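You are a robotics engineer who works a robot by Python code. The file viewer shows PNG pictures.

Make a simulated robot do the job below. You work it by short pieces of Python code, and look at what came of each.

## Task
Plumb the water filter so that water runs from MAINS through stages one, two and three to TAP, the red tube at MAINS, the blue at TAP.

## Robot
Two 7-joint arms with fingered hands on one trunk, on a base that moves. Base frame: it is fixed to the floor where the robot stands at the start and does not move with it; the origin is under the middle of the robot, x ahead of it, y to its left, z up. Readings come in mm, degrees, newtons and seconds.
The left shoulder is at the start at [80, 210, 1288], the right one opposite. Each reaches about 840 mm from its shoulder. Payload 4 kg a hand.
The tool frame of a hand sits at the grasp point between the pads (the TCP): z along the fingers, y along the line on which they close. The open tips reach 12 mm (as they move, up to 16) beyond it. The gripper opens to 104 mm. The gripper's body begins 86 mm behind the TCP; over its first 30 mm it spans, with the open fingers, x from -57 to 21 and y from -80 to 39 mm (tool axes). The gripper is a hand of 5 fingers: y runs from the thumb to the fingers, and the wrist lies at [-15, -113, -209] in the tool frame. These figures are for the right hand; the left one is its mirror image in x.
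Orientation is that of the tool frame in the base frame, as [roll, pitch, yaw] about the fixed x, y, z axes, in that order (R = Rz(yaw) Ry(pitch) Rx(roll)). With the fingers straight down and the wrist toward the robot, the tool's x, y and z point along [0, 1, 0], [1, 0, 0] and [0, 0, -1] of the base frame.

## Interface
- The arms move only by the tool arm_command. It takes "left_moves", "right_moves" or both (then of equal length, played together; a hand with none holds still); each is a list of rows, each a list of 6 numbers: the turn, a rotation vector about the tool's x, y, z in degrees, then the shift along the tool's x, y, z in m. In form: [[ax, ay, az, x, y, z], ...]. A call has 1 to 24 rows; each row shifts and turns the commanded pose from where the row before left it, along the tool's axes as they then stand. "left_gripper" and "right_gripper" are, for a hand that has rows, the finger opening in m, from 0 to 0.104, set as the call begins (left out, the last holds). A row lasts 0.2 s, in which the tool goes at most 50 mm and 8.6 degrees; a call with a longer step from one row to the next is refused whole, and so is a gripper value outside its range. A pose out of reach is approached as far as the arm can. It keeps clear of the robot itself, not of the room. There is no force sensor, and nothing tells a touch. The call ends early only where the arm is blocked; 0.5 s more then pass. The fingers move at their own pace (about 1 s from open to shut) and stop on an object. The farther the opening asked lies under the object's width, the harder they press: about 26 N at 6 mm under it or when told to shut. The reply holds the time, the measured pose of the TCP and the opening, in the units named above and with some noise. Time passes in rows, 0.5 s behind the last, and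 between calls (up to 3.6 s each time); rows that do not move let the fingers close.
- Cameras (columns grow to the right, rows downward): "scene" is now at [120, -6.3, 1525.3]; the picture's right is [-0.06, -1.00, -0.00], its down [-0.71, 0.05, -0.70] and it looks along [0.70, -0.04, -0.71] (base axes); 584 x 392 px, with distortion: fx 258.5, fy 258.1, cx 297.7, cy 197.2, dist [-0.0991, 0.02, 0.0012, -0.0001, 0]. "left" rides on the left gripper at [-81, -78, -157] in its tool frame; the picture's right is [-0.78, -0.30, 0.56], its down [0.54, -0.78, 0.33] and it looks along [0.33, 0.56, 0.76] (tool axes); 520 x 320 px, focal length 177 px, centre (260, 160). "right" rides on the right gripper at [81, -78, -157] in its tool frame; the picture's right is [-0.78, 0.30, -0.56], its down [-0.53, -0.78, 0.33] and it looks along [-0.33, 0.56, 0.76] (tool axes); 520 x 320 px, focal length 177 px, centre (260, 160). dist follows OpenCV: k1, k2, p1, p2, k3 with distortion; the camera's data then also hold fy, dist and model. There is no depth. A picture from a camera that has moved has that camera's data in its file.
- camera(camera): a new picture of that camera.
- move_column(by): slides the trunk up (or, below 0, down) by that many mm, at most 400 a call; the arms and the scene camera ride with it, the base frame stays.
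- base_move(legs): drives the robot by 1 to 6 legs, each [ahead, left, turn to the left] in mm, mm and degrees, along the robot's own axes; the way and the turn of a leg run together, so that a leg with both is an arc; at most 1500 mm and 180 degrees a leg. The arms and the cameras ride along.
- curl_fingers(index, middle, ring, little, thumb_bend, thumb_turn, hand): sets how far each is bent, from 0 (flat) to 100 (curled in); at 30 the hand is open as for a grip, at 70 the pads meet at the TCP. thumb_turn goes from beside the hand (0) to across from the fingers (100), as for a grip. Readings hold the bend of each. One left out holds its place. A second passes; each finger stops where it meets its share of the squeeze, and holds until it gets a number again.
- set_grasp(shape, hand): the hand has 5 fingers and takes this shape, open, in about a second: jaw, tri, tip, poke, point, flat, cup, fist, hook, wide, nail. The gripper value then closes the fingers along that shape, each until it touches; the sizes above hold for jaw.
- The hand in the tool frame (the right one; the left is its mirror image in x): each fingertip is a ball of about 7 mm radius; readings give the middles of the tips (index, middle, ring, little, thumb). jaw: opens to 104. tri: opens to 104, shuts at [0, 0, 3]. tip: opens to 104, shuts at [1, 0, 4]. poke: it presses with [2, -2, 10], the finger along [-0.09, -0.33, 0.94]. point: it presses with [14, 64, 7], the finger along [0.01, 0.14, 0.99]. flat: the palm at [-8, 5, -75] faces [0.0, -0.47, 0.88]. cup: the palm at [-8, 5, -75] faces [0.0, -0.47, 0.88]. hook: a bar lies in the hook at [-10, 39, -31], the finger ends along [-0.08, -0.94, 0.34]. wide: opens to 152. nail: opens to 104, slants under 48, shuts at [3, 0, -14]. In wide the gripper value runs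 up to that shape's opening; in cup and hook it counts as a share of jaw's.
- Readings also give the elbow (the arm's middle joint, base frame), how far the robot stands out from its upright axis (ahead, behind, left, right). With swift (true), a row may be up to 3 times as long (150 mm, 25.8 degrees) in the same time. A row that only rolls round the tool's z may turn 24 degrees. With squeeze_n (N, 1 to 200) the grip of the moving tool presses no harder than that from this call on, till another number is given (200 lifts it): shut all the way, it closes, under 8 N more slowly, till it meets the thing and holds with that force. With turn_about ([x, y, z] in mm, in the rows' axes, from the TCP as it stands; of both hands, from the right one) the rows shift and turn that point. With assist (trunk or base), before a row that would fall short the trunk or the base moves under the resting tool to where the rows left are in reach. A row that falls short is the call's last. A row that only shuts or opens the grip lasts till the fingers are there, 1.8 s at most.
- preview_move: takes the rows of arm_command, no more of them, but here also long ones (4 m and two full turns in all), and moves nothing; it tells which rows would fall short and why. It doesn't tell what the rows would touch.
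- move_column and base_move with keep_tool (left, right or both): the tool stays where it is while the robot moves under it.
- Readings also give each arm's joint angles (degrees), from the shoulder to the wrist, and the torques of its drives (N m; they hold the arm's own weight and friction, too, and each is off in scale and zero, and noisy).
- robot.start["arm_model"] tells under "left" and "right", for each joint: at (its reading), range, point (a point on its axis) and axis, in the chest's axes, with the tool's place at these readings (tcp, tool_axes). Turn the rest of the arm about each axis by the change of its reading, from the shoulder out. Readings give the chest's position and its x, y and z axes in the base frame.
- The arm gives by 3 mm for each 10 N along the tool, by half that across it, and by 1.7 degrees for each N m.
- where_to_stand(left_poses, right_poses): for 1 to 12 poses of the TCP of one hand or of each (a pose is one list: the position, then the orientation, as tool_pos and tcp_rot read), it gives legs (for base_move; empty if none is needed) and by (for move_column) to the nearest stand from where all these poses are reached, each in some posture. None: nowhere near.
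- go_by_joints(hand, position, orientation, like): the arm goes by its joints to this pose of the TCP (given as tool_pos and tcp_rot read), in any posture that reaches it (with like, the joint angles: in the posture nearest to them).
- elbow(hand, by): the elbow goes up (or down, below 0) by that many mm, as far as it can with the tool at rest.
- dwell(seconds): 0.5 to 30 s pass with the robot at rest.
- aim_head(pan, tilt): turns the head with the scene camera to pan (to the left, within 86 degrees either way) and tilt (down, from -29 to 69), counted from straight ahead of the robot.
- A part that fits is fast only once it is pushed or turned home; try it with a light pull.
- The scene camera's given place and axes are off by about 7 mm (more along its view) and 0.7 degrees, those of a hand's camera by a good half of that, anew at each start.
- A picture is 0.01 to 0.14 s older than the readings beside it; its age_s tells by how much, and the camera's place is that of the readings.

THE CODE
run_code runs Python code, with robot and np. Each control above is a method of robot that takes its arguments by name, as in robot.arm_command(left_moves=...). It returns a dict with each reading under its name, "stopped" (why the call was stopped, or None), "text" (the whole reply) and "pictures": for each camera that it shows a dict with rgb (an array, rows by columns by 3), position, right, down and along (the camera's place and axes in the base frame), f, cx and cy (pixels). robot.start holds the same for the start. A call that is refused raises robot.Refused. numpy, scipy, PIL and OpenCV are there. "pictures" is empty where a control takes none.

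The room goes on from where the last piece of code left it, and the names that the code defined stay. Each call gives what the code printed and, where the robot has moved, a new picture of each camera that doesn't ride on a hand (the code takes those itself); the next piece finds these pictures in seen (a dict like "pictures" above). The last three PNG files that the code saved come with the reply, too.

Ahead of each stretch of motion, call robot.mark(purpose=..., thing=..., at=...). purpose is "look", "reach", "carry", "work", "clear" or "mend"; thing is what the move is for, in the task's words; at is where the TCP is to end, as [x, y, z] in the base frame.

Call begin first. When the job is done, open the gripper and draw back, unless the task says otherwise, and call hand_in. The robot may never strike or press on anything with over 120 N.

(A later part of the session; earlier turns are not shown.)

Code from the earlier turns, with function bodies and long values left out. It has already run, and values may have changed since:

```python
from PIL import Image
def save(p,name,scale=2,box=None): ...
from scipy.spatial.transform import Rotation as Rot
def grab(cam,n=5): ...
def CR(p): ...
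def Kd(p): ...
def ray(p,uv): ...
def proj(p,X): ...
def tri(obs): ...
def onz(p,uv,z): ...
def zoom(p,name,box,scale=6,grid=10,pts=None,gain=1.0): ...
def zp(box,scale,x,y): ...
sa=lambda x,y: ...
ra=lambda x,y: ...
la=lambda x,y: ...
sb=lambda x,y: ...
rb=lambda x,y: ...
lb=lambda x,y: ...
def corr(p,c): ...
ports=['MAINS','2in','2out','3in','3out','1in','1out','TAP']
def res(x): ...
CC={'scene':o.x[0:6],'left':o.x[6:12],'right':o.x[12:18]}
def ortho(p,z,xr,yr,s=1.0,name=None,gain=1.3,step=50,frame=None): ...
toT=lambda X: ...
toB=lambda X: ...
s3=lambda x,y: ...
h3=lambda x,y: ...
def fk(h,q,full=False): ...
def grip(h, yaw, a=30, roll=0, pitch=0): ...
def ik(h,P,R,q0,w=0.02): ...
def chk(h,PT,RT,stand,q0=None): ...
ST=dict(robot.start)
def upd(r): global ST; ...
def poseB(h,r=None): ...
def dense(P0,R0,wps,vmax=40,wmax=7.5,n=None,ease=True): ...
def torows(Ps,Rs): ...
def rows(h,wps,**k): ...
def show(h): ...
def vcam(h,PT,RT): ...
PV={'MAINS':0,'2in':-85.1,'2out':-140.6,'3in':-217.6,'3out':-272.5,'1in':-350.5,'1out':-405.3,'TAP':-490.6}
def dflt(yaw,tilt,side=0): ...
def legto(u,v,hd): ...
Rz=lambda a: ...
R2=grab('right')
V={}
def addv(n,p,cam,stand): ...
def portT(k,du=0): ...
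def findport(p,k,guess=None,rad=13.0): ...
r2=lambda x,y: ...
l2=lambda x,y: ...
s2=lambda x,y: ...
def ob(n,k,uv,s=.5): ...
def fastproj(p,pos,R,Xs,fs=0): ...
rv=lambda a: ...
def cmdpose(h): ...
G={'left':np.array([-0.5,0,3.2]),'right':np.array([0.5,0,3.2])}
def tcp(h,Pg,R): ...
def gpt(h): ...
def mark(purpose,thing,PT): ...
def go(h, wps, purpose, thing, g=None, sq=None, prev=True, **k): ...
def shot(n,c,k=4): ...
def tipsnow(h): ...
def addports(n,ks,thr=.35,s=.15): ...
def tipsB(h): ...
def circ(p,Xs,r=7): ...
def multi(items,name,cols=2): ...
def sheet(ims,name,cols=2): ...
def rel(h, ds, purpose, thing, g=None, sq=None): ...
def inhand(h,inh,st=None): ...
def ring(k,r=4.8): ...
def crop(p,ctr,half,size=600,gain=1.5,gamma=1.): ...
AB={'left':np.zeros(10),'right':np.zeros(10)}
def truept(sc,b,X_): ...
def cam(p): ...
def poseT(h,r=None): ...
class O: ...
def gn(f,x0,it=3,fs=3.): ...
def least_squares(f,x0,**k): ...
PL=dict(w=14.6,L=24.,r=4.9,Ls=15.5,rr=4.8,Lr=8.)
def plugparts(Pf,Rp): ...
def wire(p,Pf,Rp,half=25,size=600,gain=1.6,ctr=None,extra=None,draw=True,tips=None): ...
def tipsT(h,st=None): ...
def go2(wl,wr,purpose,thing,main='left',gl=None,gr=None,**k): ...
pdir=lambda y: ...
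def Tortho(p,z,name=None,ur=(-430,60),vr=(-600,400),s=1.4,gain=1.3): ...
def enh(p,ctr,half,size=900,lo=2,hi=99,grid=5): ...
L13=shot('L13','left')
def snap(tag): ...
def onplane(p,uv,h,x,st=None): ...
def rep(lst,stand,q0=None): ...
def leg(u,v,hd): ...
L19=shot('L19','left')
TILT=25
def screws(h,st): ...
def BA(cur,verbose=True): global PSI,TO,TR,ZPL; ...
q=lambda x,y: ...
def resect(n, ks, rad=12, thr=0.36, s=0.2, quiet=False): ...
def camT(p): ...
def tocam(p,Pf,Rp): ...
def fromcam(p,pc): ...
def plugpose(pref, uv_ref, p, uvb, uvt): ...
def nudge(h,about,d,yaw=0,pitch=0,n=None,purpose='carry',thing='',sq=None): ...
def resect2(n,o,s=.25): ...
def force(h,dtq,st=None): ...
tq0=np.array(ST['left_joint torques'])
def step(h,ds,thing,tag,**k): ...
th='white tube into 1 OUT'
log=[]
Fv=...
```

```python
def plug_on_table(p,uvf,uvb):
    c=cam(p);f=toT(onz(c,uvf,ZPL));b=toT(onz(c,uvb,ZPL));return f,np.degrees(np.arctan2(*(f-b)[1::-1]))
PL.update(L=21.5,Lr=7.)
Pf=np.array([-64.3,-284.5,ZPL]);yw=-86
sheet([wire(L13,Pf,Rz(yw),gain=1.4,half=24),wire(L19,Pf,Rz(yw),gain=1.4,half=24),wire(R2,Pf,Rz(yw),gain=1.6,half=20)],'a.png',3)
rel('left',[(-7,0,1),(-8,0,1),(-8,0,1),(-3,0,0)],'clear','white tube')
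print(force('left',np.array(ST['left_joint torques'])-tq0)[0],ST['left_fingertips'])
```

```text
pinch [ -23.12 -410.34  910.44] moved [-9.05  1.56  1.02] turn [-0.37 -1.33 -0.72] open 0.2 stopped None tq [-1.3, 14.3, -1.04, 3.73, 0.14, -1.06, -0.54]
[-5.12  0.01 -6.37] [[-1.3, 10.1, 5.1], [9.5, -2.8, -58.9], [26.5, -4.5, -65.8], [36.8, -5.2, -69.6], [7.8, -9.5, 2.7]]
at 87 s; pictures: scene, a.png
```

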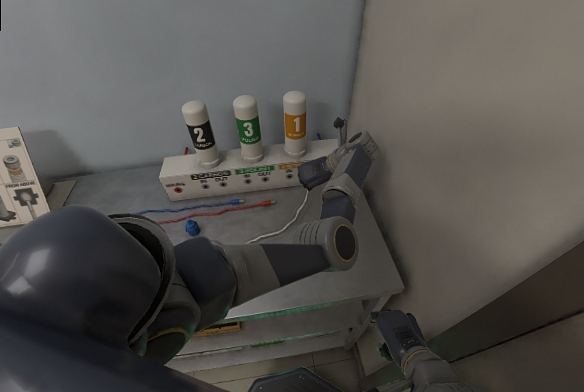

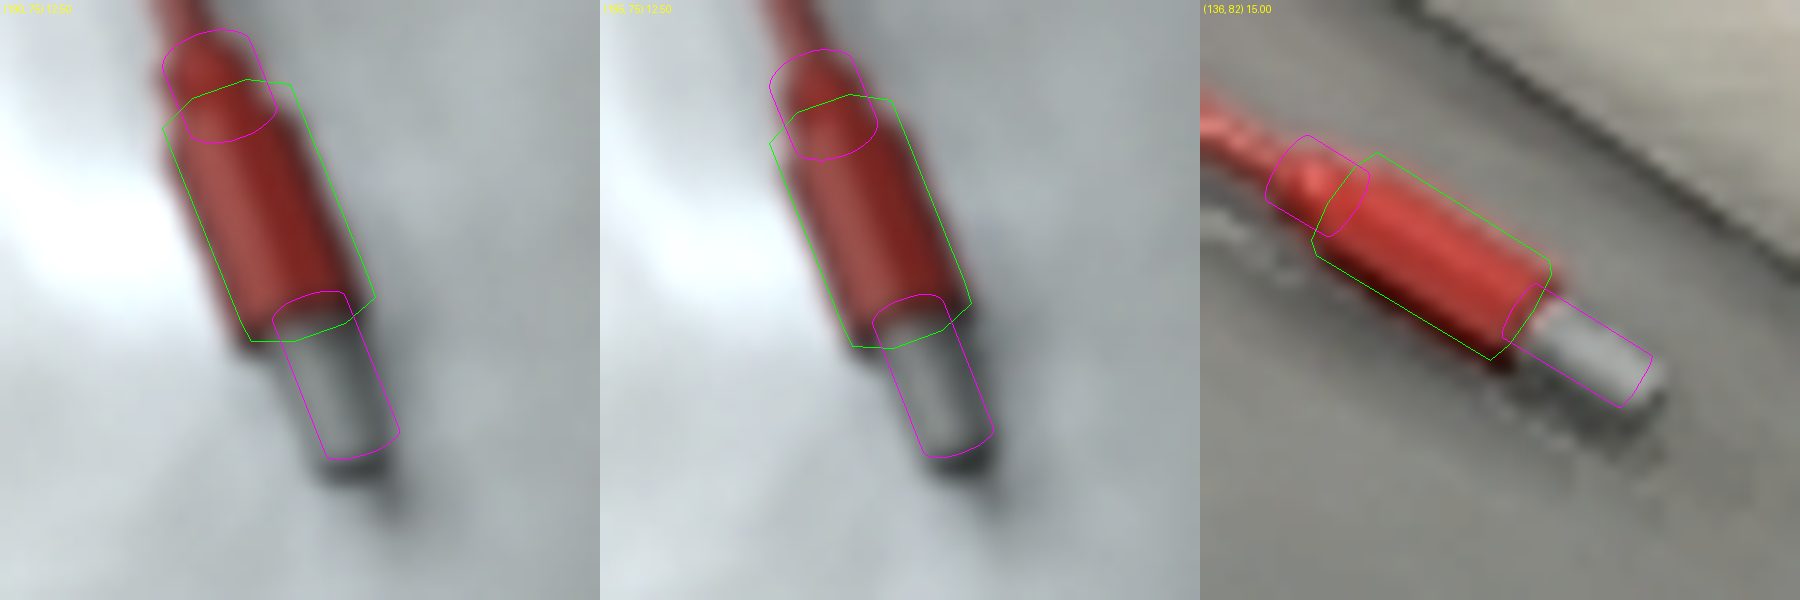

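```python
def mount(h):
    ps=[];Rs=[]
    for n,p in V.items():
        if p['cam']==h and n not in('L1','R1','L2','R2'):
            P,R=poseB(h,p['st']);ps.append(R.T@(p['position']-P));Rs.append(R.T@CR(p).T)
    return np.mean(ps,0),Rot.from_matrix(np.array(Rs)).mean().as_matrix()
MN={h:mount(h) for h in AB};print(MN['left'][0],MN['right'][0])
def toolcam(p):
    # tool pose in the table frame from a hand picture's (refined) camera pose
    h=p['cam'];o,Rc=camT(p);c=CC[h];Rm=MN[h][1]@rv(c[:3]);pm=MN[h][0]+MN[h][1]@c[3:]
    R=Rc@Rm.T;return o-R@pm,R
def gcam(p): P,R=toolcam(p);return P+R@G[p['cam']]
for n in('L6','L9','L10','L16','L20','L21','L22','L24'): print(n,gcam(V[n]),poseT('left',V[n]['st'])[0]+poseT('left',V[n]['st'])[1]@G['left'])
def go(h,wps,purpose,thing,g=None,sq=None,prev=True,hold=0,**k):
    w=[(tcp(h,x[0],x[1]),)+tuple(x[1:]) for x in wps]
    rw=[[0.]*6]*hold+rows(h,w,**k);assert len(rw)<=48
    if prev:
        pr=rw if len(rw)<=24 else rows(h,w,n=24)
        t=robot.preview_move(**{h+'_moves':pr})['text']
        if not t.startswith('every row'): print(t);raise Exception('not in reach')
    mark(purpose,thing,w[-1][0])
    for i in range(0,len(rw),24):
        a={h+'_moves':rw[i:i+24]}
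        if g is not None and i==0:a[h+'_gripper']=g/1000
        if sq is not None:a['squeeze_n']=sq
        r=upd(robot.arm_command(**a))
        if r['stopped']: print('STOPPED',r['stopped']);break
    P,R=poseT(h)
    print(len(rw),'rows; pinch',gpt(h),'err',P-w[-1][0],'rot err',np.degrees(Rot.from_matrix(R@w[-1][1].T).as_rotvec()),'open',ST[h+'_opening'],'q',ST[h+'_joint angles'],'elb',np.round(toT(ST[h+'_elbow'])))
    return r
Pf=np.array([-65,-286.3,ZPL]);yw=-86;Pg=Pf-13.5*pdir(yw);Rg=grip('left',yw,TILT,1.5);g0=gpt('left')
go('left',[(g0+[-10,0,24],grip('left',-2,TILT,0),12),((-66,-350,935),grip('left',-38,TILT,0)),(Pg+[0,-8,34],Rg),(Pg+[0,0,5],Rg,12)],'reach','red tube',g=30,hold=2,vmax=35,wmax=7)
L28=shot('L28','left');S28=shot('S28','scene');resect('L28',ports[1:],thr=.3);print(gcam(L28))
sheet([wire(L28,Pf,Rz(yw),gain=2,half=32),wire(L28,Pf,Rz(yw),gain=2,half=32,draw=False)],'a.png');zoom(L28,'l.png',(0,0,520,320),2.5,grid=0,gain=1.4)
```

```text
[ -81.06  -78.57 -155.94] [  81.03  -77.37 -156.94]
L6 [-179.16 -297.26  869.41] [-178.22 -295.03  869.26]
L9 [ -80.99 -486.44  870.26] [ -79.98 -483.67  869.6 ]
L10 [ -80.57 -488.86  868.71] [ -80.26 -486.83  868.58]
L16 [ -68.82 -462.66  882.12] [ -67.64 -461.28  882.21]
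L20 [ -88.11 -479.14  870.92] [ -87.57 -477.81  870.48]
L21 [ -89.99 -481.86  867.35] [ -89.81 -480.72  866.58]
L22 [ -50.67 -413.45  909.59] [ -48.8  -413.43  910.85]
L24 [ -31.7  -411.44  909.2 ] [ -31.46 -410.22  908.14]
22 rows; pinch [ -69.98 -271.49  871.86] err [-3.99  1.34 -1.01] rot err [ 0.09  0.76 -0.19] open 30.0 q [-14.5, 20.8, 60.5, 95.8, 5.9, -71.5, 2.1] elb [-466. -231.  965.]
  L28 2in [ 87.36 172.97] [-2.32  0.65] 0.25
  L28 2out [133.28 158.49] [-1.98  0.64] 0.23
  L28 3in [189.53 136.14] [-10.67  -1.1 ] 0.44
  L28 3out [245.69 123.04] [-1.17  0.6 ] 0.27
  L28 1in [312.2  101.79] [-1.16  0.46] 0.21
  L28 1out [366.73  93.85] [5.63 7.67] 0.63
  L28 TAP [435.5   62.43] [-0.6   0.04] 0.41
L28 e [ 0.05  0.15 -0.01  0.89 -0.53  0.73] ['2in', '2out', '3out', '1in']
[ -69.83 -273.78  872.2 ]
at 93 s; pictures: scene, a.png, l.png
```

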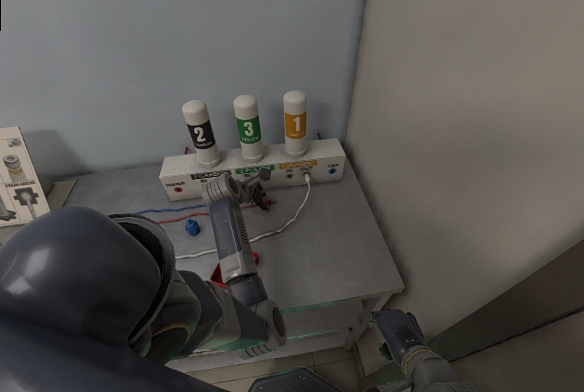

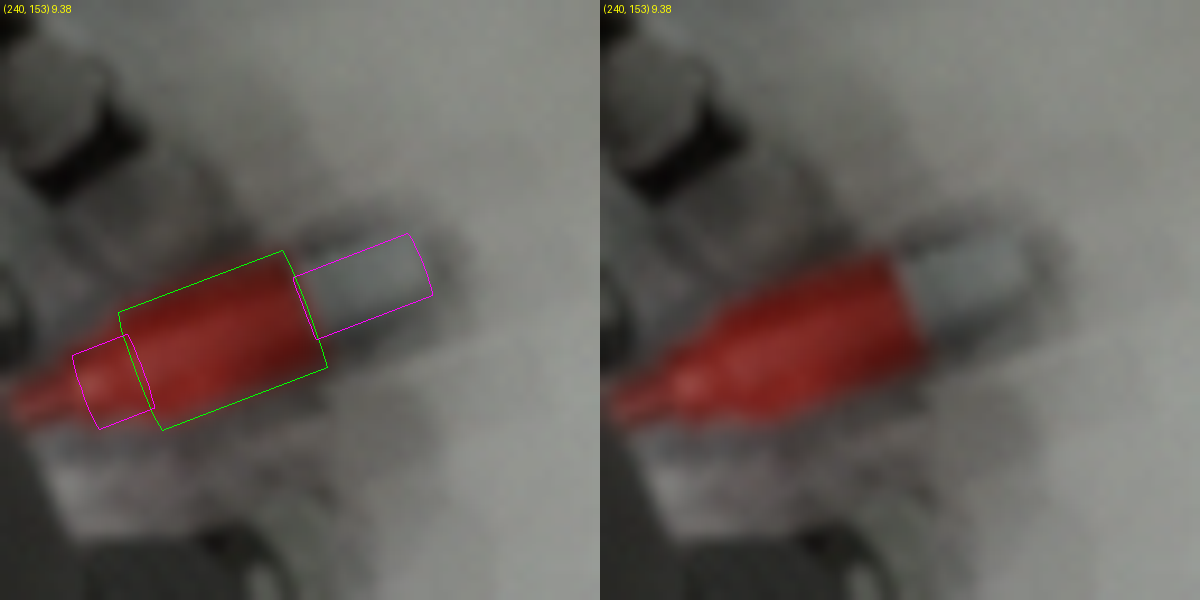

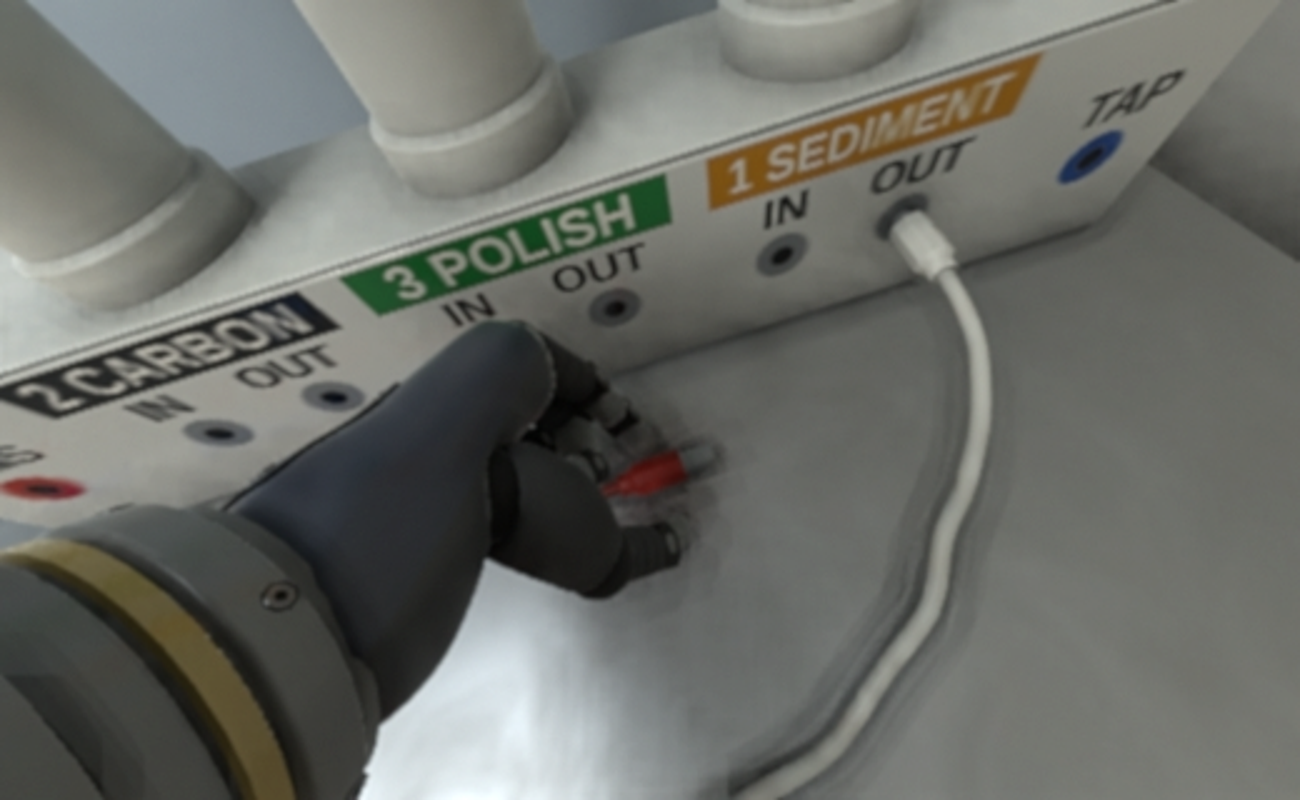

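```python
names=['upd','poseT','poseB','gpt','tipsT','cmdpose','grip','dflt','pdir','mark','go','go2','rel','step','nudge','force','snap','leg','show','chk','rep','shot','grab','cam','camT','proj','onz','tri','zp','plug_on_table','findport','addports','resect','resect2','BA','plugpose','inhand','ring','wire','enh','crop','sheet','zoom','Tortho','gcam','toolcam']
print(G,Pf,yw,Pg,TILT)
print(list(V.keys()))
print(poseT('left'),gpt('left'),gcam(V['L28']) if 'L28' in V else None)
Image.fromarray(V['L28']['rgb']).resize((1560,960),Image.BICUBIC).save('a.png')
Image.fromarray(V['S28']['rgb']).resize((1460,980),Image.BICUBIC).save('b.png')
```

```text
{'left': array([0. , 0. , 3.5]), 'right': array([0. , 0. , 3.5])} [ -65.   -286.3   867.87] -86 [ -65.94 -272.83  867.87] 25
['S0', 'L0', 'R0', 'S1', 'L1', 'R1', 'S2', 'L2', 'R2', 'L3', 'R3', 'S3', 'S4', 'L4', 'R4', 'L5', 'R5', 'L6', 'R6', 'L7', 'R7', 'S7', 'L8', 'R8', 'S8', 'L9', 'R9', 'L10', 'L11', 'R11', 'S11', 'L12', 'R12', 'S12', 'L13', 'R13', 'S13', 'L14', 'R14', 'L15', 'R15', 'L16', 'L17', 'R17', 'L18', 'R18', 'S18', 'L19', 'R19', 'S19', 'L20', 'R20', 'S20', 'L21', 'L22', 'R22', 'L23', 'L24', 'R24', 'L25', 'L26', 'R26', 'L27', 'S27', 'La', 'Lb', 'Rb', 'L28', 'S28']
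(array([ -69.95, -270.01,  875.03]), array([[-0.08,  1.  , -0.01],
       [ 0.9 ,  0.07, -0.42],
       [-0.42, -0.04, -0.91]])) [ -69.98 -271.49  871.86] [ -69.83 -273.78  872.2 ]
at 93 s; pictures: a.png, b.png
```

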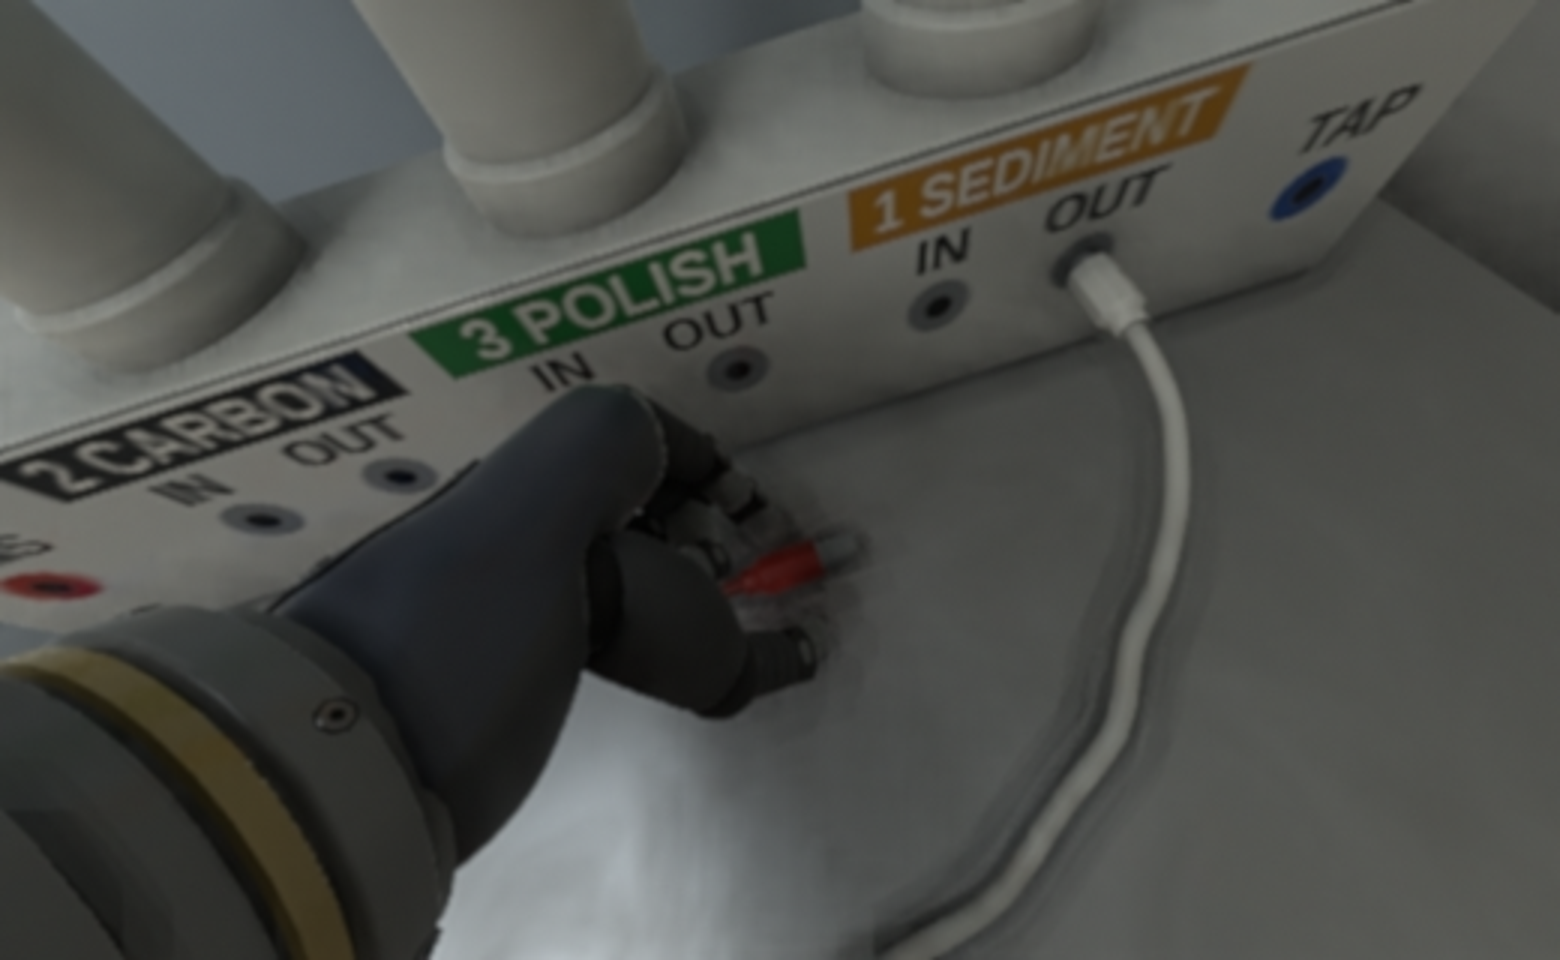

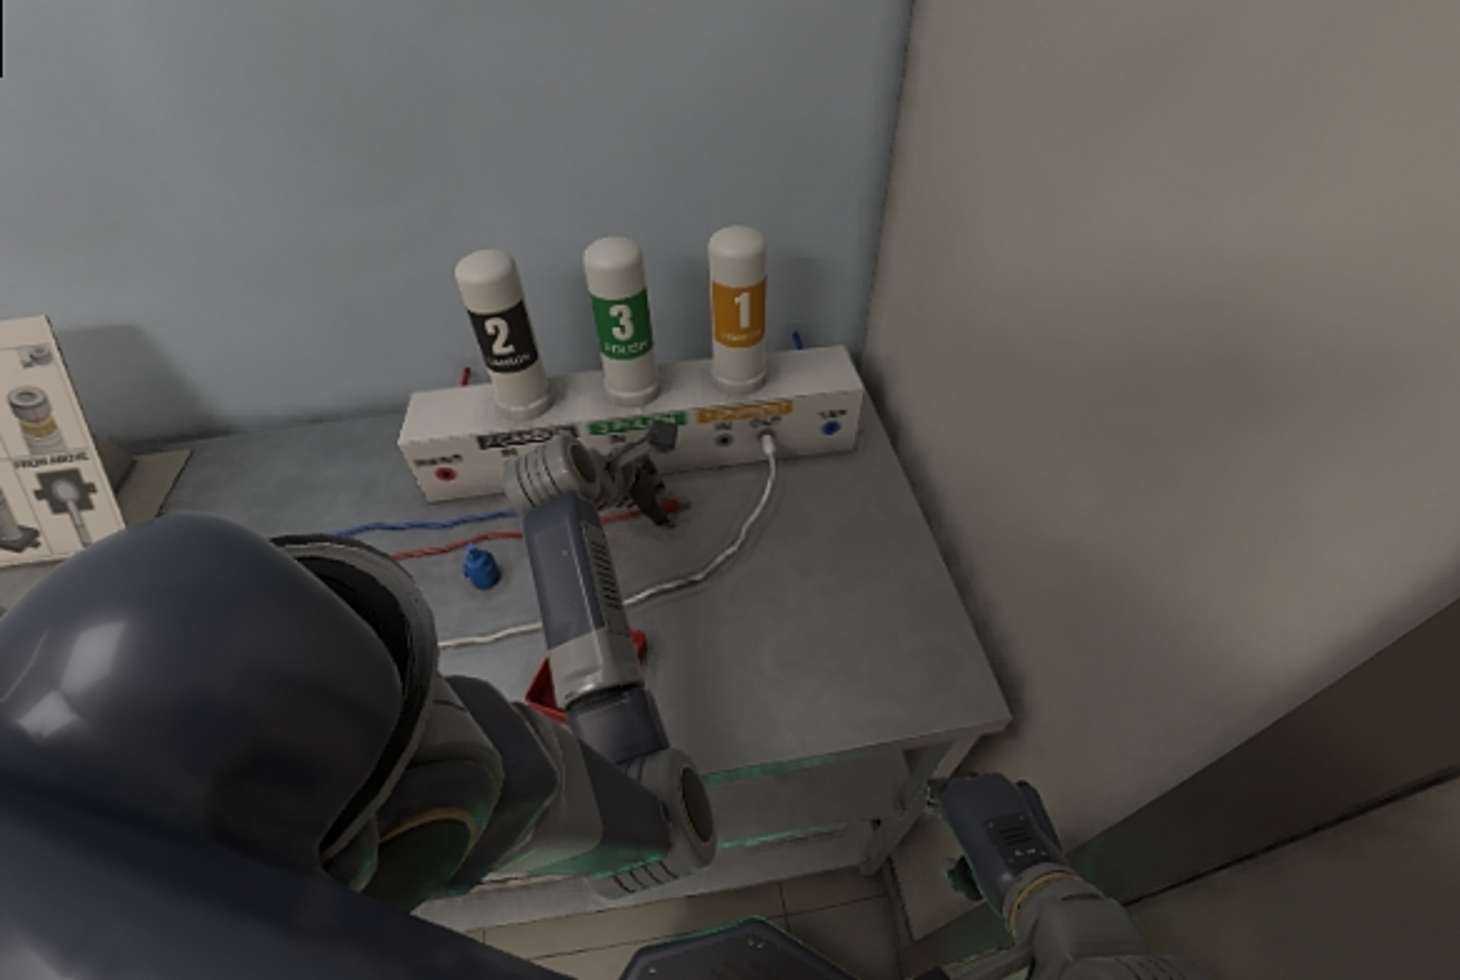

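```python
rel('left',[(2.2,.6,-2.6),(1.6,.4,-2.4)],'reach','red tube plug')
L29=shot('L29','left');resect('L29',['2in','2out','3out','1in','TAP'])
print(gcam(L29),tipsT('left'),ST['left_opening'])
Rp=Rz(yw)
sheet([wire(L29,Pf,Rp,half=35,size=800,gain=2.5,tips='left'),wire(L29,Pf,Rp,half=35,size=800,gain=2.5,draw=False)],'a.png')
```

```text
pinch [ -64.29 -272.14  869.26] moved [ 5.68 -0.64 -2.6 ] turn [-0.09 -0.1  -0.06] open 29.7 stopped None tq [-0.34, 7.07, -1.59, 6.89, 0.18, 0.38, 0.05]
  L29 2in [ 84.14 175.37] [-1.55  0.43] 0.26
  L29 2out [131.17 160.53] [-1.11  0.33] 0.24
  L29 3out [246.03 124.16] [-0.36  0.05] 0.27
  L29 1in [314.44 102.52] [ 0.04 -0.07] 0.22
  L29 TAP [440.64  62.28] [ 0.65 -0.59] 0.44
L29 e [ 0.02  0.07  0.02  0.08 -0.22  1.14] ['2in', '2out', '3out', '1in']
[ -65.04 -273.59  869.17] [[ -44.16 -271.06  867.74]
 [ -68.43 -242.71  911.73]
 [ -72.95 -225.44  912.3 ]
 [ -73.69 -211.82  913.89]
 [ -87.1  -273.7   870.71]] 29.7
at 94 s; pictures: scene, a.png
```

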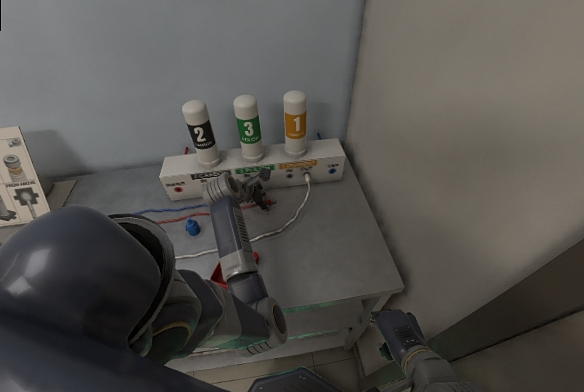

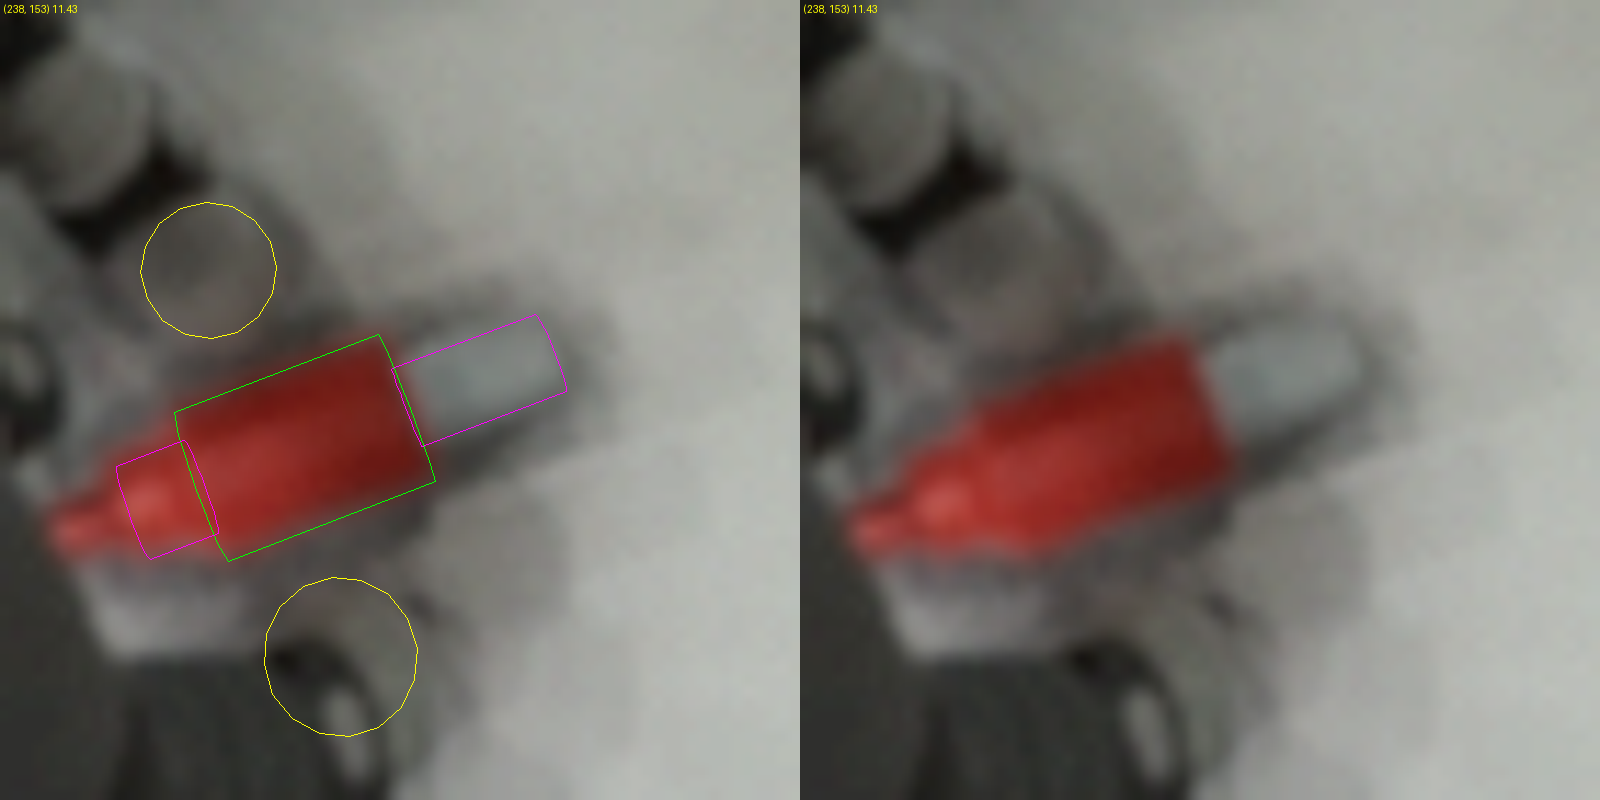

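```python
for n in [k for k in V if k.startswith('L') and 'st' in V[k]]:
    p=V[n];st=p['st']
    try:
        P,R=toolcam(p);t=np.array(st['left_fingertips'])@R.T+P
        print(n,st['t'],'open',st['left_opening'],'g',np.round(gcam(p),1),'idx',np.round(t[0],1),'th',np.round(t[4],1),st['left_fingertips'][0],st['left_fingertips'][4])
    except Exception as e: print(n,e)
for tag,p,q in log:
    st=p['st'];P,R=toolcam(p);t=np.array(st['left_fingertips'])@R.T+P
    print(tag,st['t'],'open',st['left_opening'],'g',np.round(gcam(p),1),'idx',np.round(t[0],1),'th',np.round(t[4],1),st['left_fingertips'][0],st['left_fingertips'][4])
print(force('left',np.array(L29['st']['left_joint torques'])-np.array(L28['st']['left_joint torques'])))
```

```text
L0 0.0 open 103.8 g [-447.5  364.7 1121.1] idx [-391.9  348.2 1121.7] th [-505.5  375.3 1122.3] [-6.1, 57.7, 2.8] [-0.2, -58.9, 2.4]
L1 10.2 open 28.0 g [-133.5 -267.6 1120.5] idx [-124.2 -271.1 1122.9] th [-147.4 -266.2 1124.1] [-1.0, 9.9, 1.1] [-2.0, -13.8, 0.0]
L2 10.2 open 28.0 g [-134.4 -266.8 1083. ] idx [-125.  -270.2 1085.3] th [-148.2 -265.4 1086.5] [-1.0, 9.9, 1.1] [-2.0, -13.8, 0.0]
L3 10.2 open 28.0 g [-177.6 -294.3  913.7] idx [-167.7 -294.2  916.2] th [-191.4 -294.1  917.8] [-1.0, 9.9, 1.1] [-2.0, -13.8, 0.0]
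L4 10.7 open 35.4 g [-177.6 -294.3  914.1] idx [-153.5 -294.5  913.1] th [-202.6 -293.1  914.4] [0.6, 24.1, 4.2] [0.5, -25.0, 3.0]
L5 12.6 open 35.6 g [-179.  -297.3  870.4] idx [-154.9 -297.5  869.6] th [-204.  -296.2  870.5] [0.6, 24.1, 4.2] [0.5, -25.0, 3.0]
L6 13.9 open 9.9 g [-179.2 -297.3  869.4] idx [-167.8 -298.3  869. ] th [-195.1 -297.6  870.6] [-0.5, 11.4, 4.3] [-1.1, -15.9, 2.8]
L7 18.9 open 3.8 g [ -38.  -415.7  909.2] idx [ -36.8 -411.5  908.1] th [ -37.4 -419.9  915.8] [-1.9, 4.0, 2.7] [-2.0, -7.3, 1.4]
L8 24.3 open 33.7 g [ -84.2 -488.9  872.5] idx [ -63.1 -481.1  872.3] th [-107.3 -498.6  872.1] [-0.2, 22.5, 5.1] [-0.3, -25.0, 2.8]
L9 25.3 open 34.4 g [ -81.  -486.4  870.3] idx [ -60.6 -476.9  870.1] th [-103.9 -499.1  869.1] [-0.2, 22.5, 5.1] [-0.6, -26.2, 3.7]
L10 27.8 open 8.8 g [ -80.6 -488.9  868.7] idx [ -69.3 -484.5  869.2] th [ -90.9 -493.9  869.3] [-1.6, 12.0, 3.5] [0.2, -11.5, 3.1]
L11 28.8 open 10.8 g [ -87.3 -479.7  893.8] idx [ -75.1 -475.7  893.6] th [ -99.  -484.5  895.6] [-1.9, 12.7, 4.4] [0.3, -12.6, 1.8]
L12 31.9 open 10.2 g [ -43.3 -412.2  909.6] idx [ -41.2 -401.7  902.5] th [ -42.5 -422.5  918.4] [-1.9, 12.7, 4.4] [-1.4, -13.5, 2.8]
L13 31.9 open 10.2 g [ -43.3 -412.1  909.7] idx [ -41.2 -401.6  902.6] th [ -42.5 -422.5  918.5] [-1.9, 12.7, 4.4] [-1.4, -13.5, 2.8]
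L14 38.7 open 26.2 g [ -68.  -468.4  889.1] idx [ -53.3 -454.   905.2] th [ -89.2 -474.4  906.9] [-3.0, 20.2, -12.8] [-1.8, -21.0, -15.3]
L15 41.6 open 29.2 g [ -68.4 -463.   870.5] idx [ -50.1 -451.   870.1] th [ -86.8 -475.8  871.4] [-0.8, 21.9, 3.6] [0.0, -22.4, 3.2]
L16 49.4 open 9.4 g [ -68.8 -462.7  882.1] idx [ -56.9 -455.2  881.8] th [ -79.2 -469.7  883.1] [-0.7, 14.1, 3.8] [-0.1, -12.6, 2.9]
L17 53.0 open 9.2 g [ -48.4 -415.1  910. ] idx [ -47.1 -404.8  903.6] th [ -47.8 -423.1  916.5] [-1.1, 12.2, 4.3] [-1.3, -10.2, 2.6]
L18 54.9 open 0.0 g [ -48.5 -415.1  910.1] idx [ -46.9 -408.3  904.9] th [ -48.9 -420.8  914.3] [-1.0, 8.5, 5.1] [0.0, -7.1, 2.8]
L19 60.5 open 0.0 g [ -49.1 -415.6  909.4] idx [ -44.7 -410.8  908.3] th [ -50.1 -419.3  911.4] [-4.6, 4.7, 4.3] [1.0, -4.2, 3.2]
L20 65.2 open 31.2 g [ -88.1 -479.1  870.9] idx [ -67.8 -469.2  869.6] th [-109.6 -488.6  872.2] [0.4, 22.6, 3.9] [0.5, -23.5, 2.7]
L21 67.6 open 12.3 g [ -90.  -481.9  867.3] idx [ -79.4 -478.4  867.1] th [-103.8 -487.5  869.5] [-1.3, 11.0, 4.1] [0.0, -14.9, 1.5]
L22 71.5 open 10.5 g [ -50.7 -413.4  909.6] idx [ -49.2 -402.5  909.5] th [ -50.6 -428.3  909.8] [-1.3, 11.0, 4.1] [-0.2, -14.9, 3.4]
L23 71.5 open 10.5 g [ -50.  -415.1  909.6] idx [ -48.5 -404.1  909.6] th [ -49.9 -430.   909.9] [-1.3, 11.0, 4.1] [-0.2, -14.9, 3.4]
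L24 73.5 open 10.6 g [ -31.7 -411.4  909.2] idx [ -31.  -400.4  909.2] th [ -30.6 -426.3  909.4] [-1.3, 11.0, 4.1] [-0.2, -14.9, 3.4]
L25 74.8 open 10.5 g [ -22.2 -409.7  909.1] idx [ -21.5 -398.7  909.1] th [ -20.6 -424.1  909.8] [-1.3, 11.0, 4.1] [-0.8, -14.4, 3.2]
L26 76.0 open 10.5 g [ -12.9 -411.6  909.5] idx [ -12.3 -400.6  909.5] th [ -14.4 -423.4  910.5] [-1.3, 11.0, 4.1] [1.7, -11.6, 1.6]
L27 76.0 open 10.5 g [ -12.9 -411.6  909.5] idx [ -12.3 -400.6  909.5] th [ -14.4 -423.4  910.5] [-1.3, 11.0, 4.1] [1.7, -11.6, 1.6]
La 76.8 open 10.4 g [ -16.1 -411.   910.6] idx [ -14.9 -399.8  911.3] th [ -15.8 -423.7  912.5] [-2.1, 11.1, 3.7] [-0.2, -12.7, 1.6]
Lb 79.1 open 21.9 g [ -36.1 -409.2  909. ] idx [ -36.8 -391.6  909. ] th [ -35.2 -428.1  910.1] [-0.4, 17.6, 3.7] [-0.1, -18.9, 2.4]
L28 93.0 open 30.0 g [ -69.8 -273.8  872.2] idx [ -47.  -272.4  871.1] th [ -92.6 -275.3  873.7] [0.0, 22.9, 3.8] [-0.3, -22.9, 3.0]
L29 93.9 open 29.7 g [ -65.  -273.6  869.2] idx [ -44.9 -272.5  867.7] th [ -87.9 -275.1  870.6] [0.1, 20.2, 4.3] [-0.3, -22.9, 3.0]
push 85.0 open 0.2 g [ -28.6 -410.4  910.3] idx [ -28.1 -401.1  908.9] th [ -32.6 -420.1  909.5] [-0.6, 9.2, 5.3] [4.7, -9.4, 2.2]
push 85.9 open 0.2 g [ -15.8 -411.8  909.7] idx [ -16.  -398.7  907.1] th [ -30.8 -419.7  905.7] [0.3, 13.0, 6.2] [16.0, -6.7, 0.8]
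(array([ 1.1 , -0.69, -4.3 ]), array([-0.42, -1.1 ,  0.23,  0.23,  0.17,  0.12,  0.06]))
at 94 s; pictures: none, as the robot has not moved
```

```python
rel('left',[(0,0,0)],'reach','red tube plug',g=0,sq=20)
L30=shot('L30','left');resect('L30',['2in','2out','3out','1in'])
print(gcam(L30),tipsT('left'),ST['left_opening'],ST['left_fingertips'],ST['left_bend'])
sheet([wire(L30,Pf,Rp,half=35,size=800,gain=2.5,tips='left'),wire(L30,Pf,Rp,half=35,size=800,gain=2.5,draw=False)],'a.png')
```

```text
pinch [ -63.93 -272.4   868.76] moved [ 0.36 -0.27 -0.5 ] turn [ 0.11 -0.17  0.08] open 11.3 stopped None tq [0.82, 7.46, -1.52, 6.1, 0.08, 0.02, -0.06]
  L30 2in [ 83.46 175.47] [-1.54  0.41] 0.27
  L30 2out [130.65 160.65] [-1.06  0.34] 0.24
  L30 3out [245.88 124.34] [-0.22  0.17] 0.29
  L30 1in [314.38 102.6 ] [ 0.07 -0.04] 0.22
L30 e [ 0.03  0.08  0.   -0.03 -0.25  1.13] ['2in', '2out', '3out', '1in']
[ -64.61 -273.89  868.77] [[ -52.29 -272.82  868.14]
 [ -67.26 -243.07  913.47]
 [ -72.51 -224.58  913.5 ]
 [ -74.12 -211.44  915.67]
 [ -76.09 -273.01  869.63]] 11.3 [[-1.0, 11.6, 4.2], [8.0, -2.9, -49.4], [25.1, -6.9, -57.2], [36.2, -7.7, -64.7], [0.0, -12.2, 3.0]] [66.0, 94.0, 96.0, 98.0, 66.0, 100.0]
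at 95 s; pictures: scene, a.png
```

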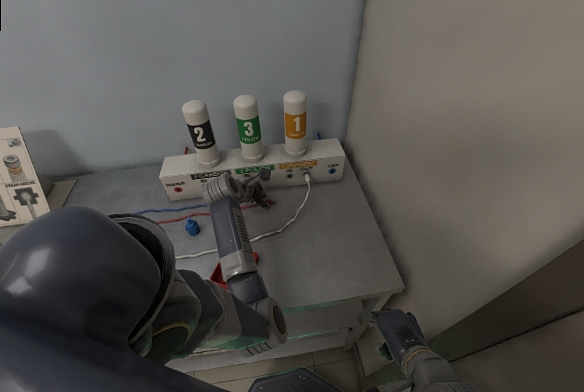

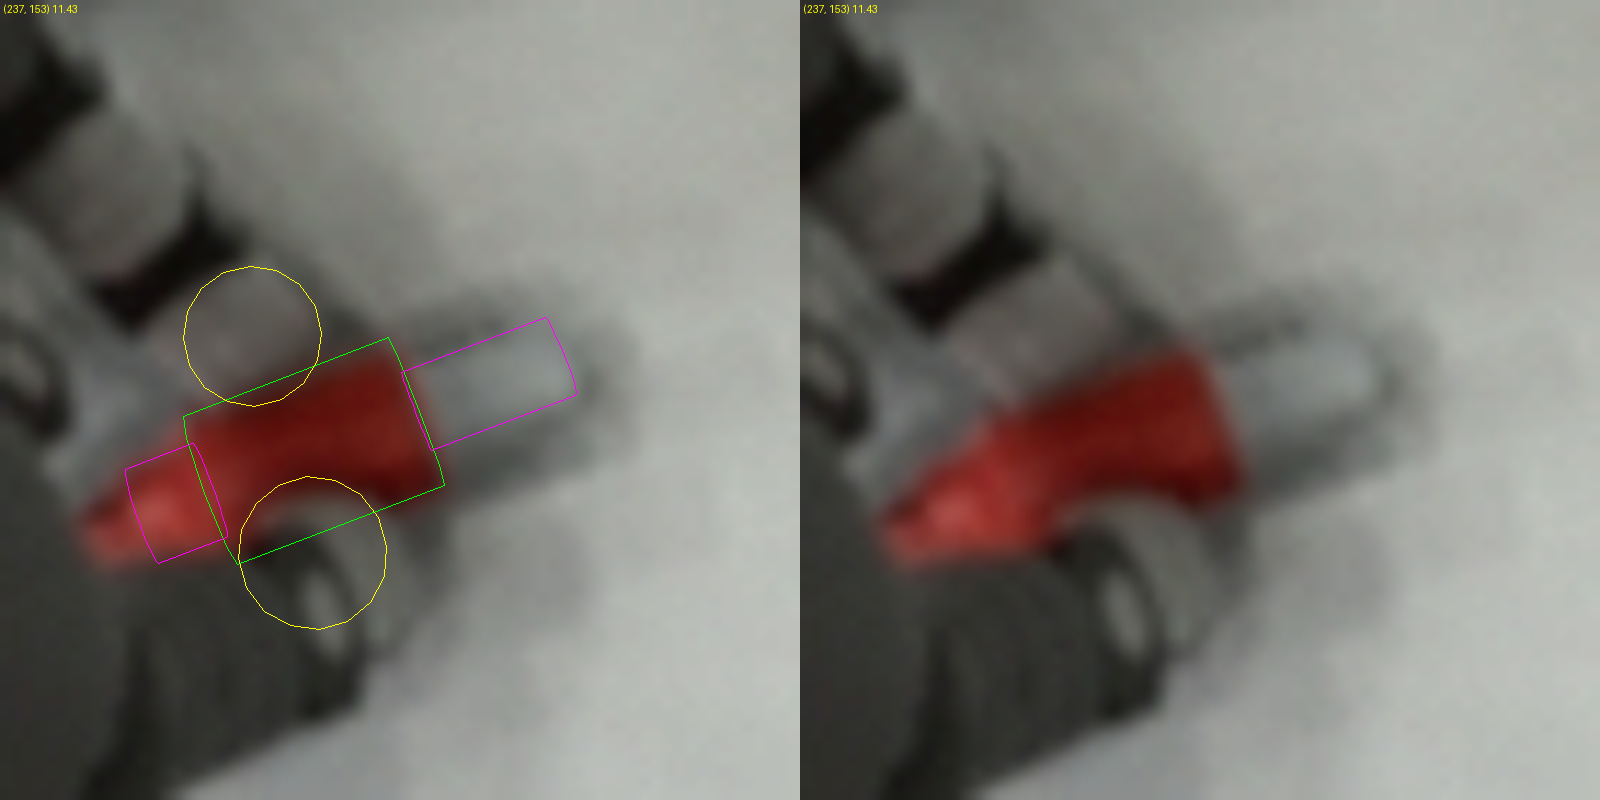

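```python
uvref=proj(cam(L30),toB(Pf));print(uvref)
P0=gpt('left')
go('left',[(P0+[0,0,14],grip('left',yw,25,1.0),6),((-64,-312,900),grip('left',-48,25,0),14),((-50,PV['1in']+1,910),grip('left',0,25,0),12)],'carry','red tube plug',wmax=6)
L31=shot('L31','left');resect('L31',['2out','3in','3out','1in','TAP'])
print(gcam(L31),ST['left_opening'],ST['left_fingertips'])
Image.fromarray(L31['rgb']).resize((1560,960),Image.BICUBIC).save('b.png')
sheet([enh(L30,uvref,25,800),enh(L31,uvref,25,800)],'a.png')
```

```text
[272.94 188.48]
20 rows; pinch [ -50.94 -354.24  908.1 ] err [-0.94  2.61 -1.9 ] rot err [0.27 0.03 0.11] open 10.3 q [-28.8, 52.9, 55.9, 58.8, -85.0, -88.6, 120.4] elb [-438. -364. 1059.]
  L31 2out [251.84  76.85] [-0.03  0.73] 0.23
  L31 3in [266.35 103.52] [0.05 0.84] 0.15
  L31 3out [280.01 128.46] [0.26 1.04] 0.2
  L31 1in [306.48 176.98] [0.57 1.43] 0.31
L31 e [ 0.07  0.02  0.05 -0.34 -1.21  0.77] ['2out', '3in', '3out', '1in']
[ -51.28 -354.47  908.16] 10.3 [[-1.0, 11.6, 4.2], [8.6, -2.2, -58.5], [24.7, -3.6, -65.5], [37.2, -5.9, -70.8], [-0.7, -13.4, 2.8]]
at 100 s; pictures: scene, b.png, a.png
```

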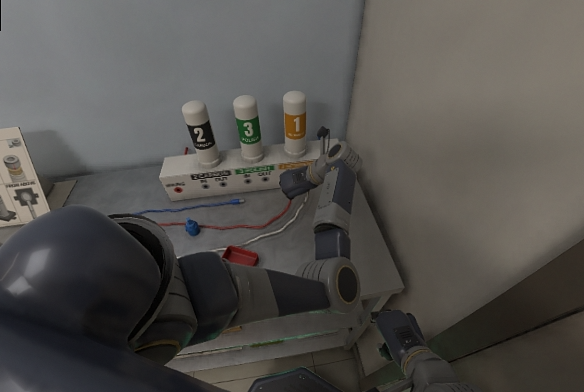

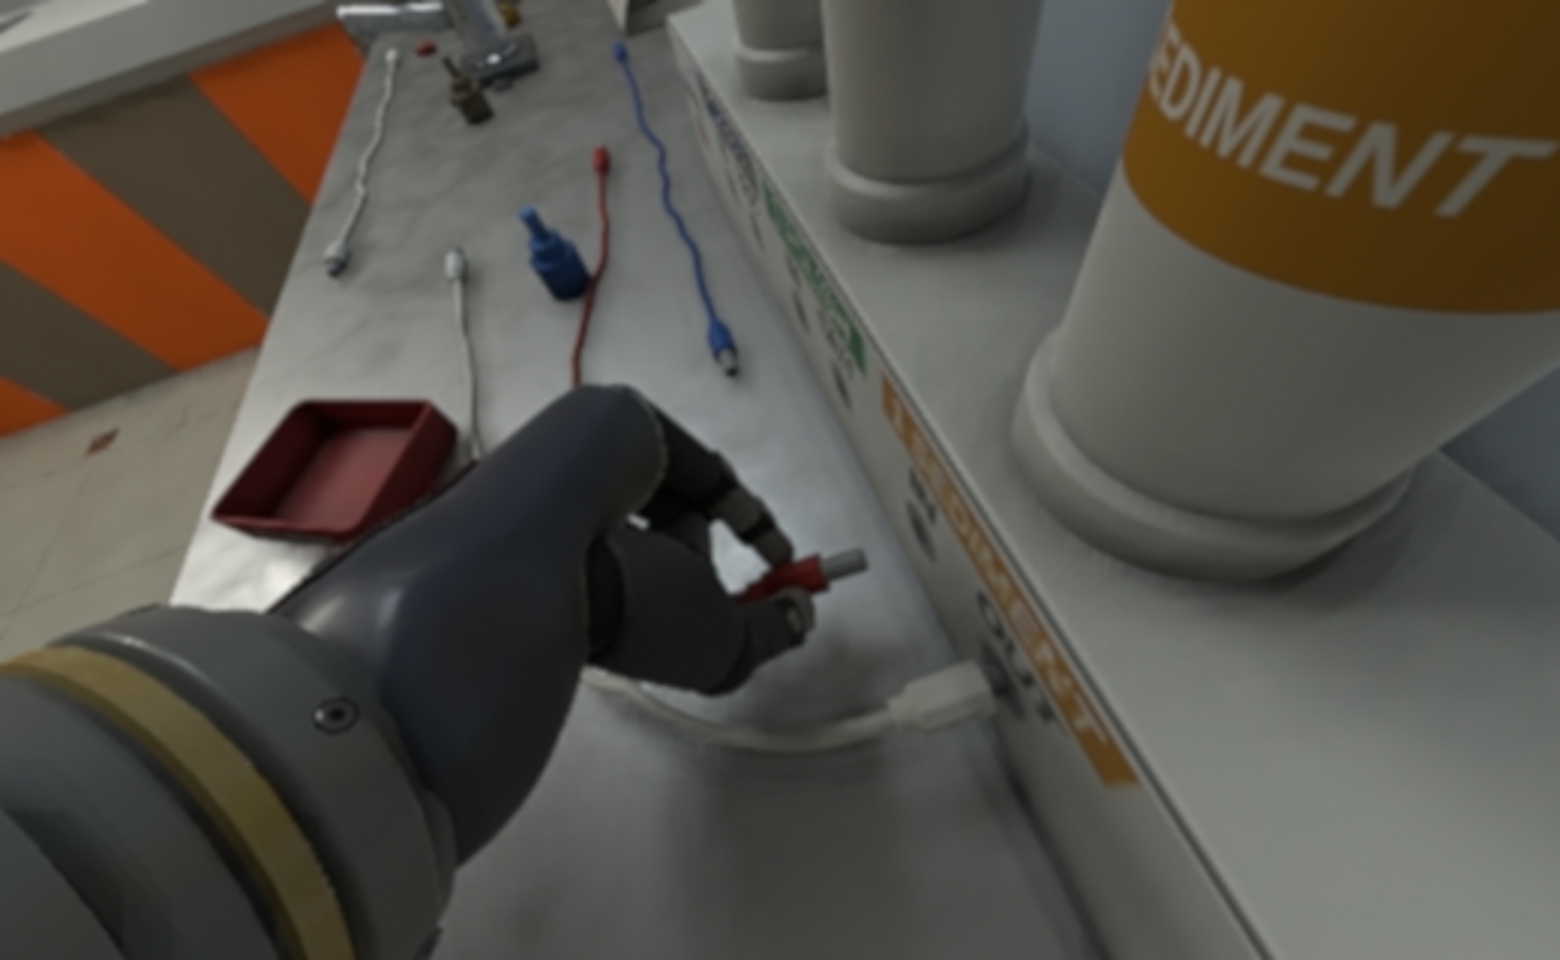

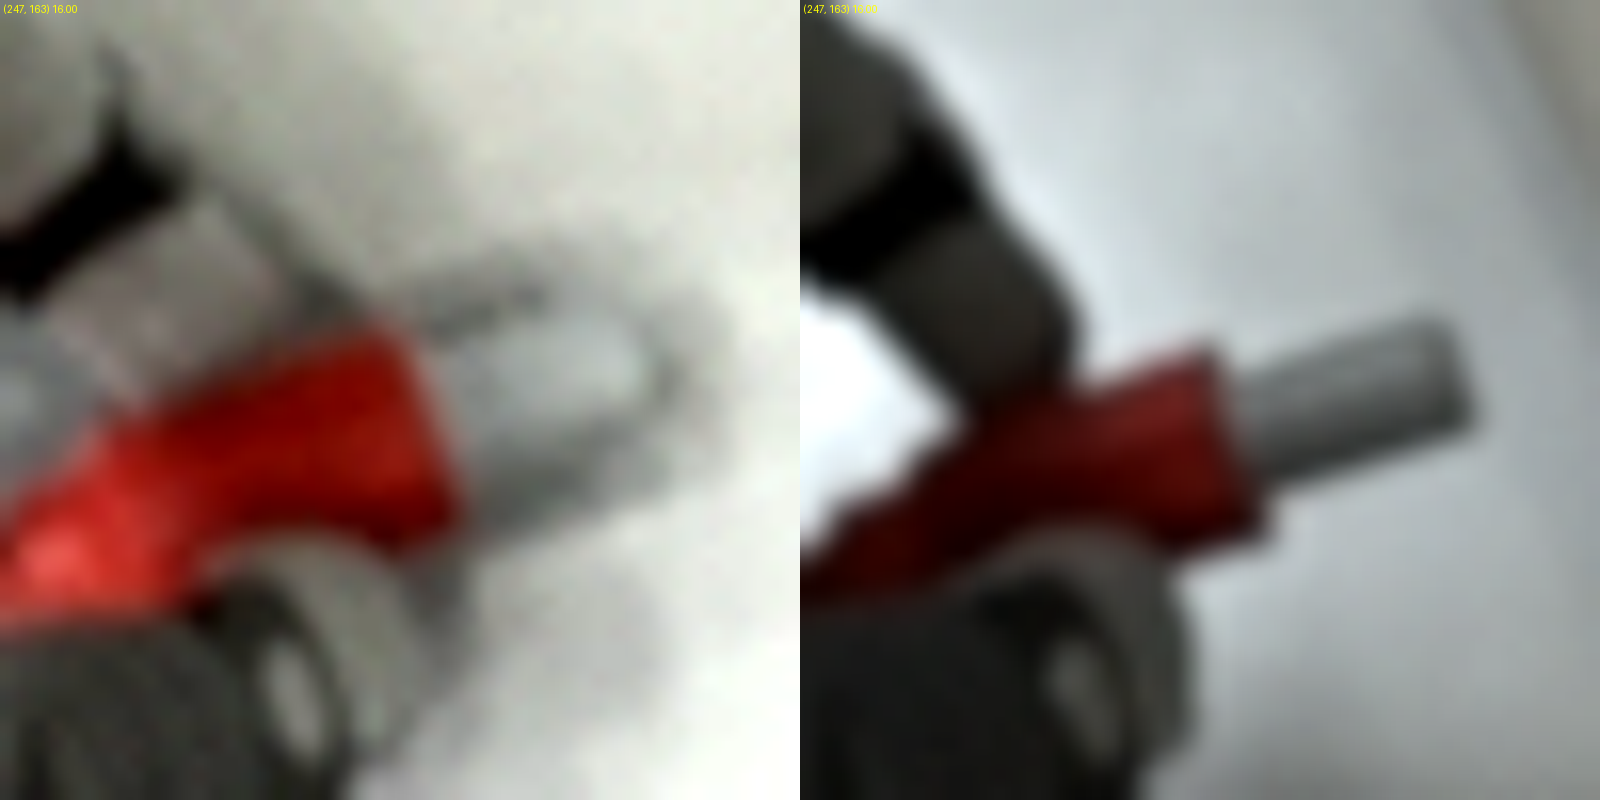

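```python
uvref=(273.5,189.1)
b,t,X0=plugpose(L30,uvref,L31,(274.2,189.8),(287.9,185.75));print(b,t,X0,np.degrees(np.arctan2(*(t-b)[1::-1])),np.linalg.norm(t-b))
b0,t0,_=plugpose(L30,uvref,L30,uvref,(287.4,184.5));print(b0,t0,np.degrees(np.arctan2(*(t0-b0)[1::-1])),np.linalg.norm(t0-b0))
R31=shot('R31','right');S31=shot('S31','scene')
print(portT('1in'))
sheet([enh(R31,proj(cam(R31),toB(t)),25,800),enh(S31,proj(cam(S31),toB(t)),25,800),wire(L31,b,Rz(-3),half=35,size=800,gain=1.8,extra=[ring('1in'),ring('1in',11)],ctr=(290,182)),crop(L31,(290,182),35,800,1.8)],'a.png')
```

```text
[ -38.17 -357.65  907.11] [ -22.42 -358.96  907.07] [ -38.6  -356.6   907.15] -4.725424585848689 15.802680070142136
[ -65.88 -286.69  867.83] [ -65.53 -302.95  867.83] -88.76265587255612 16.26824157639781
[   0.   -357.87  909.18]
at 101 s; pictures: a.png
```

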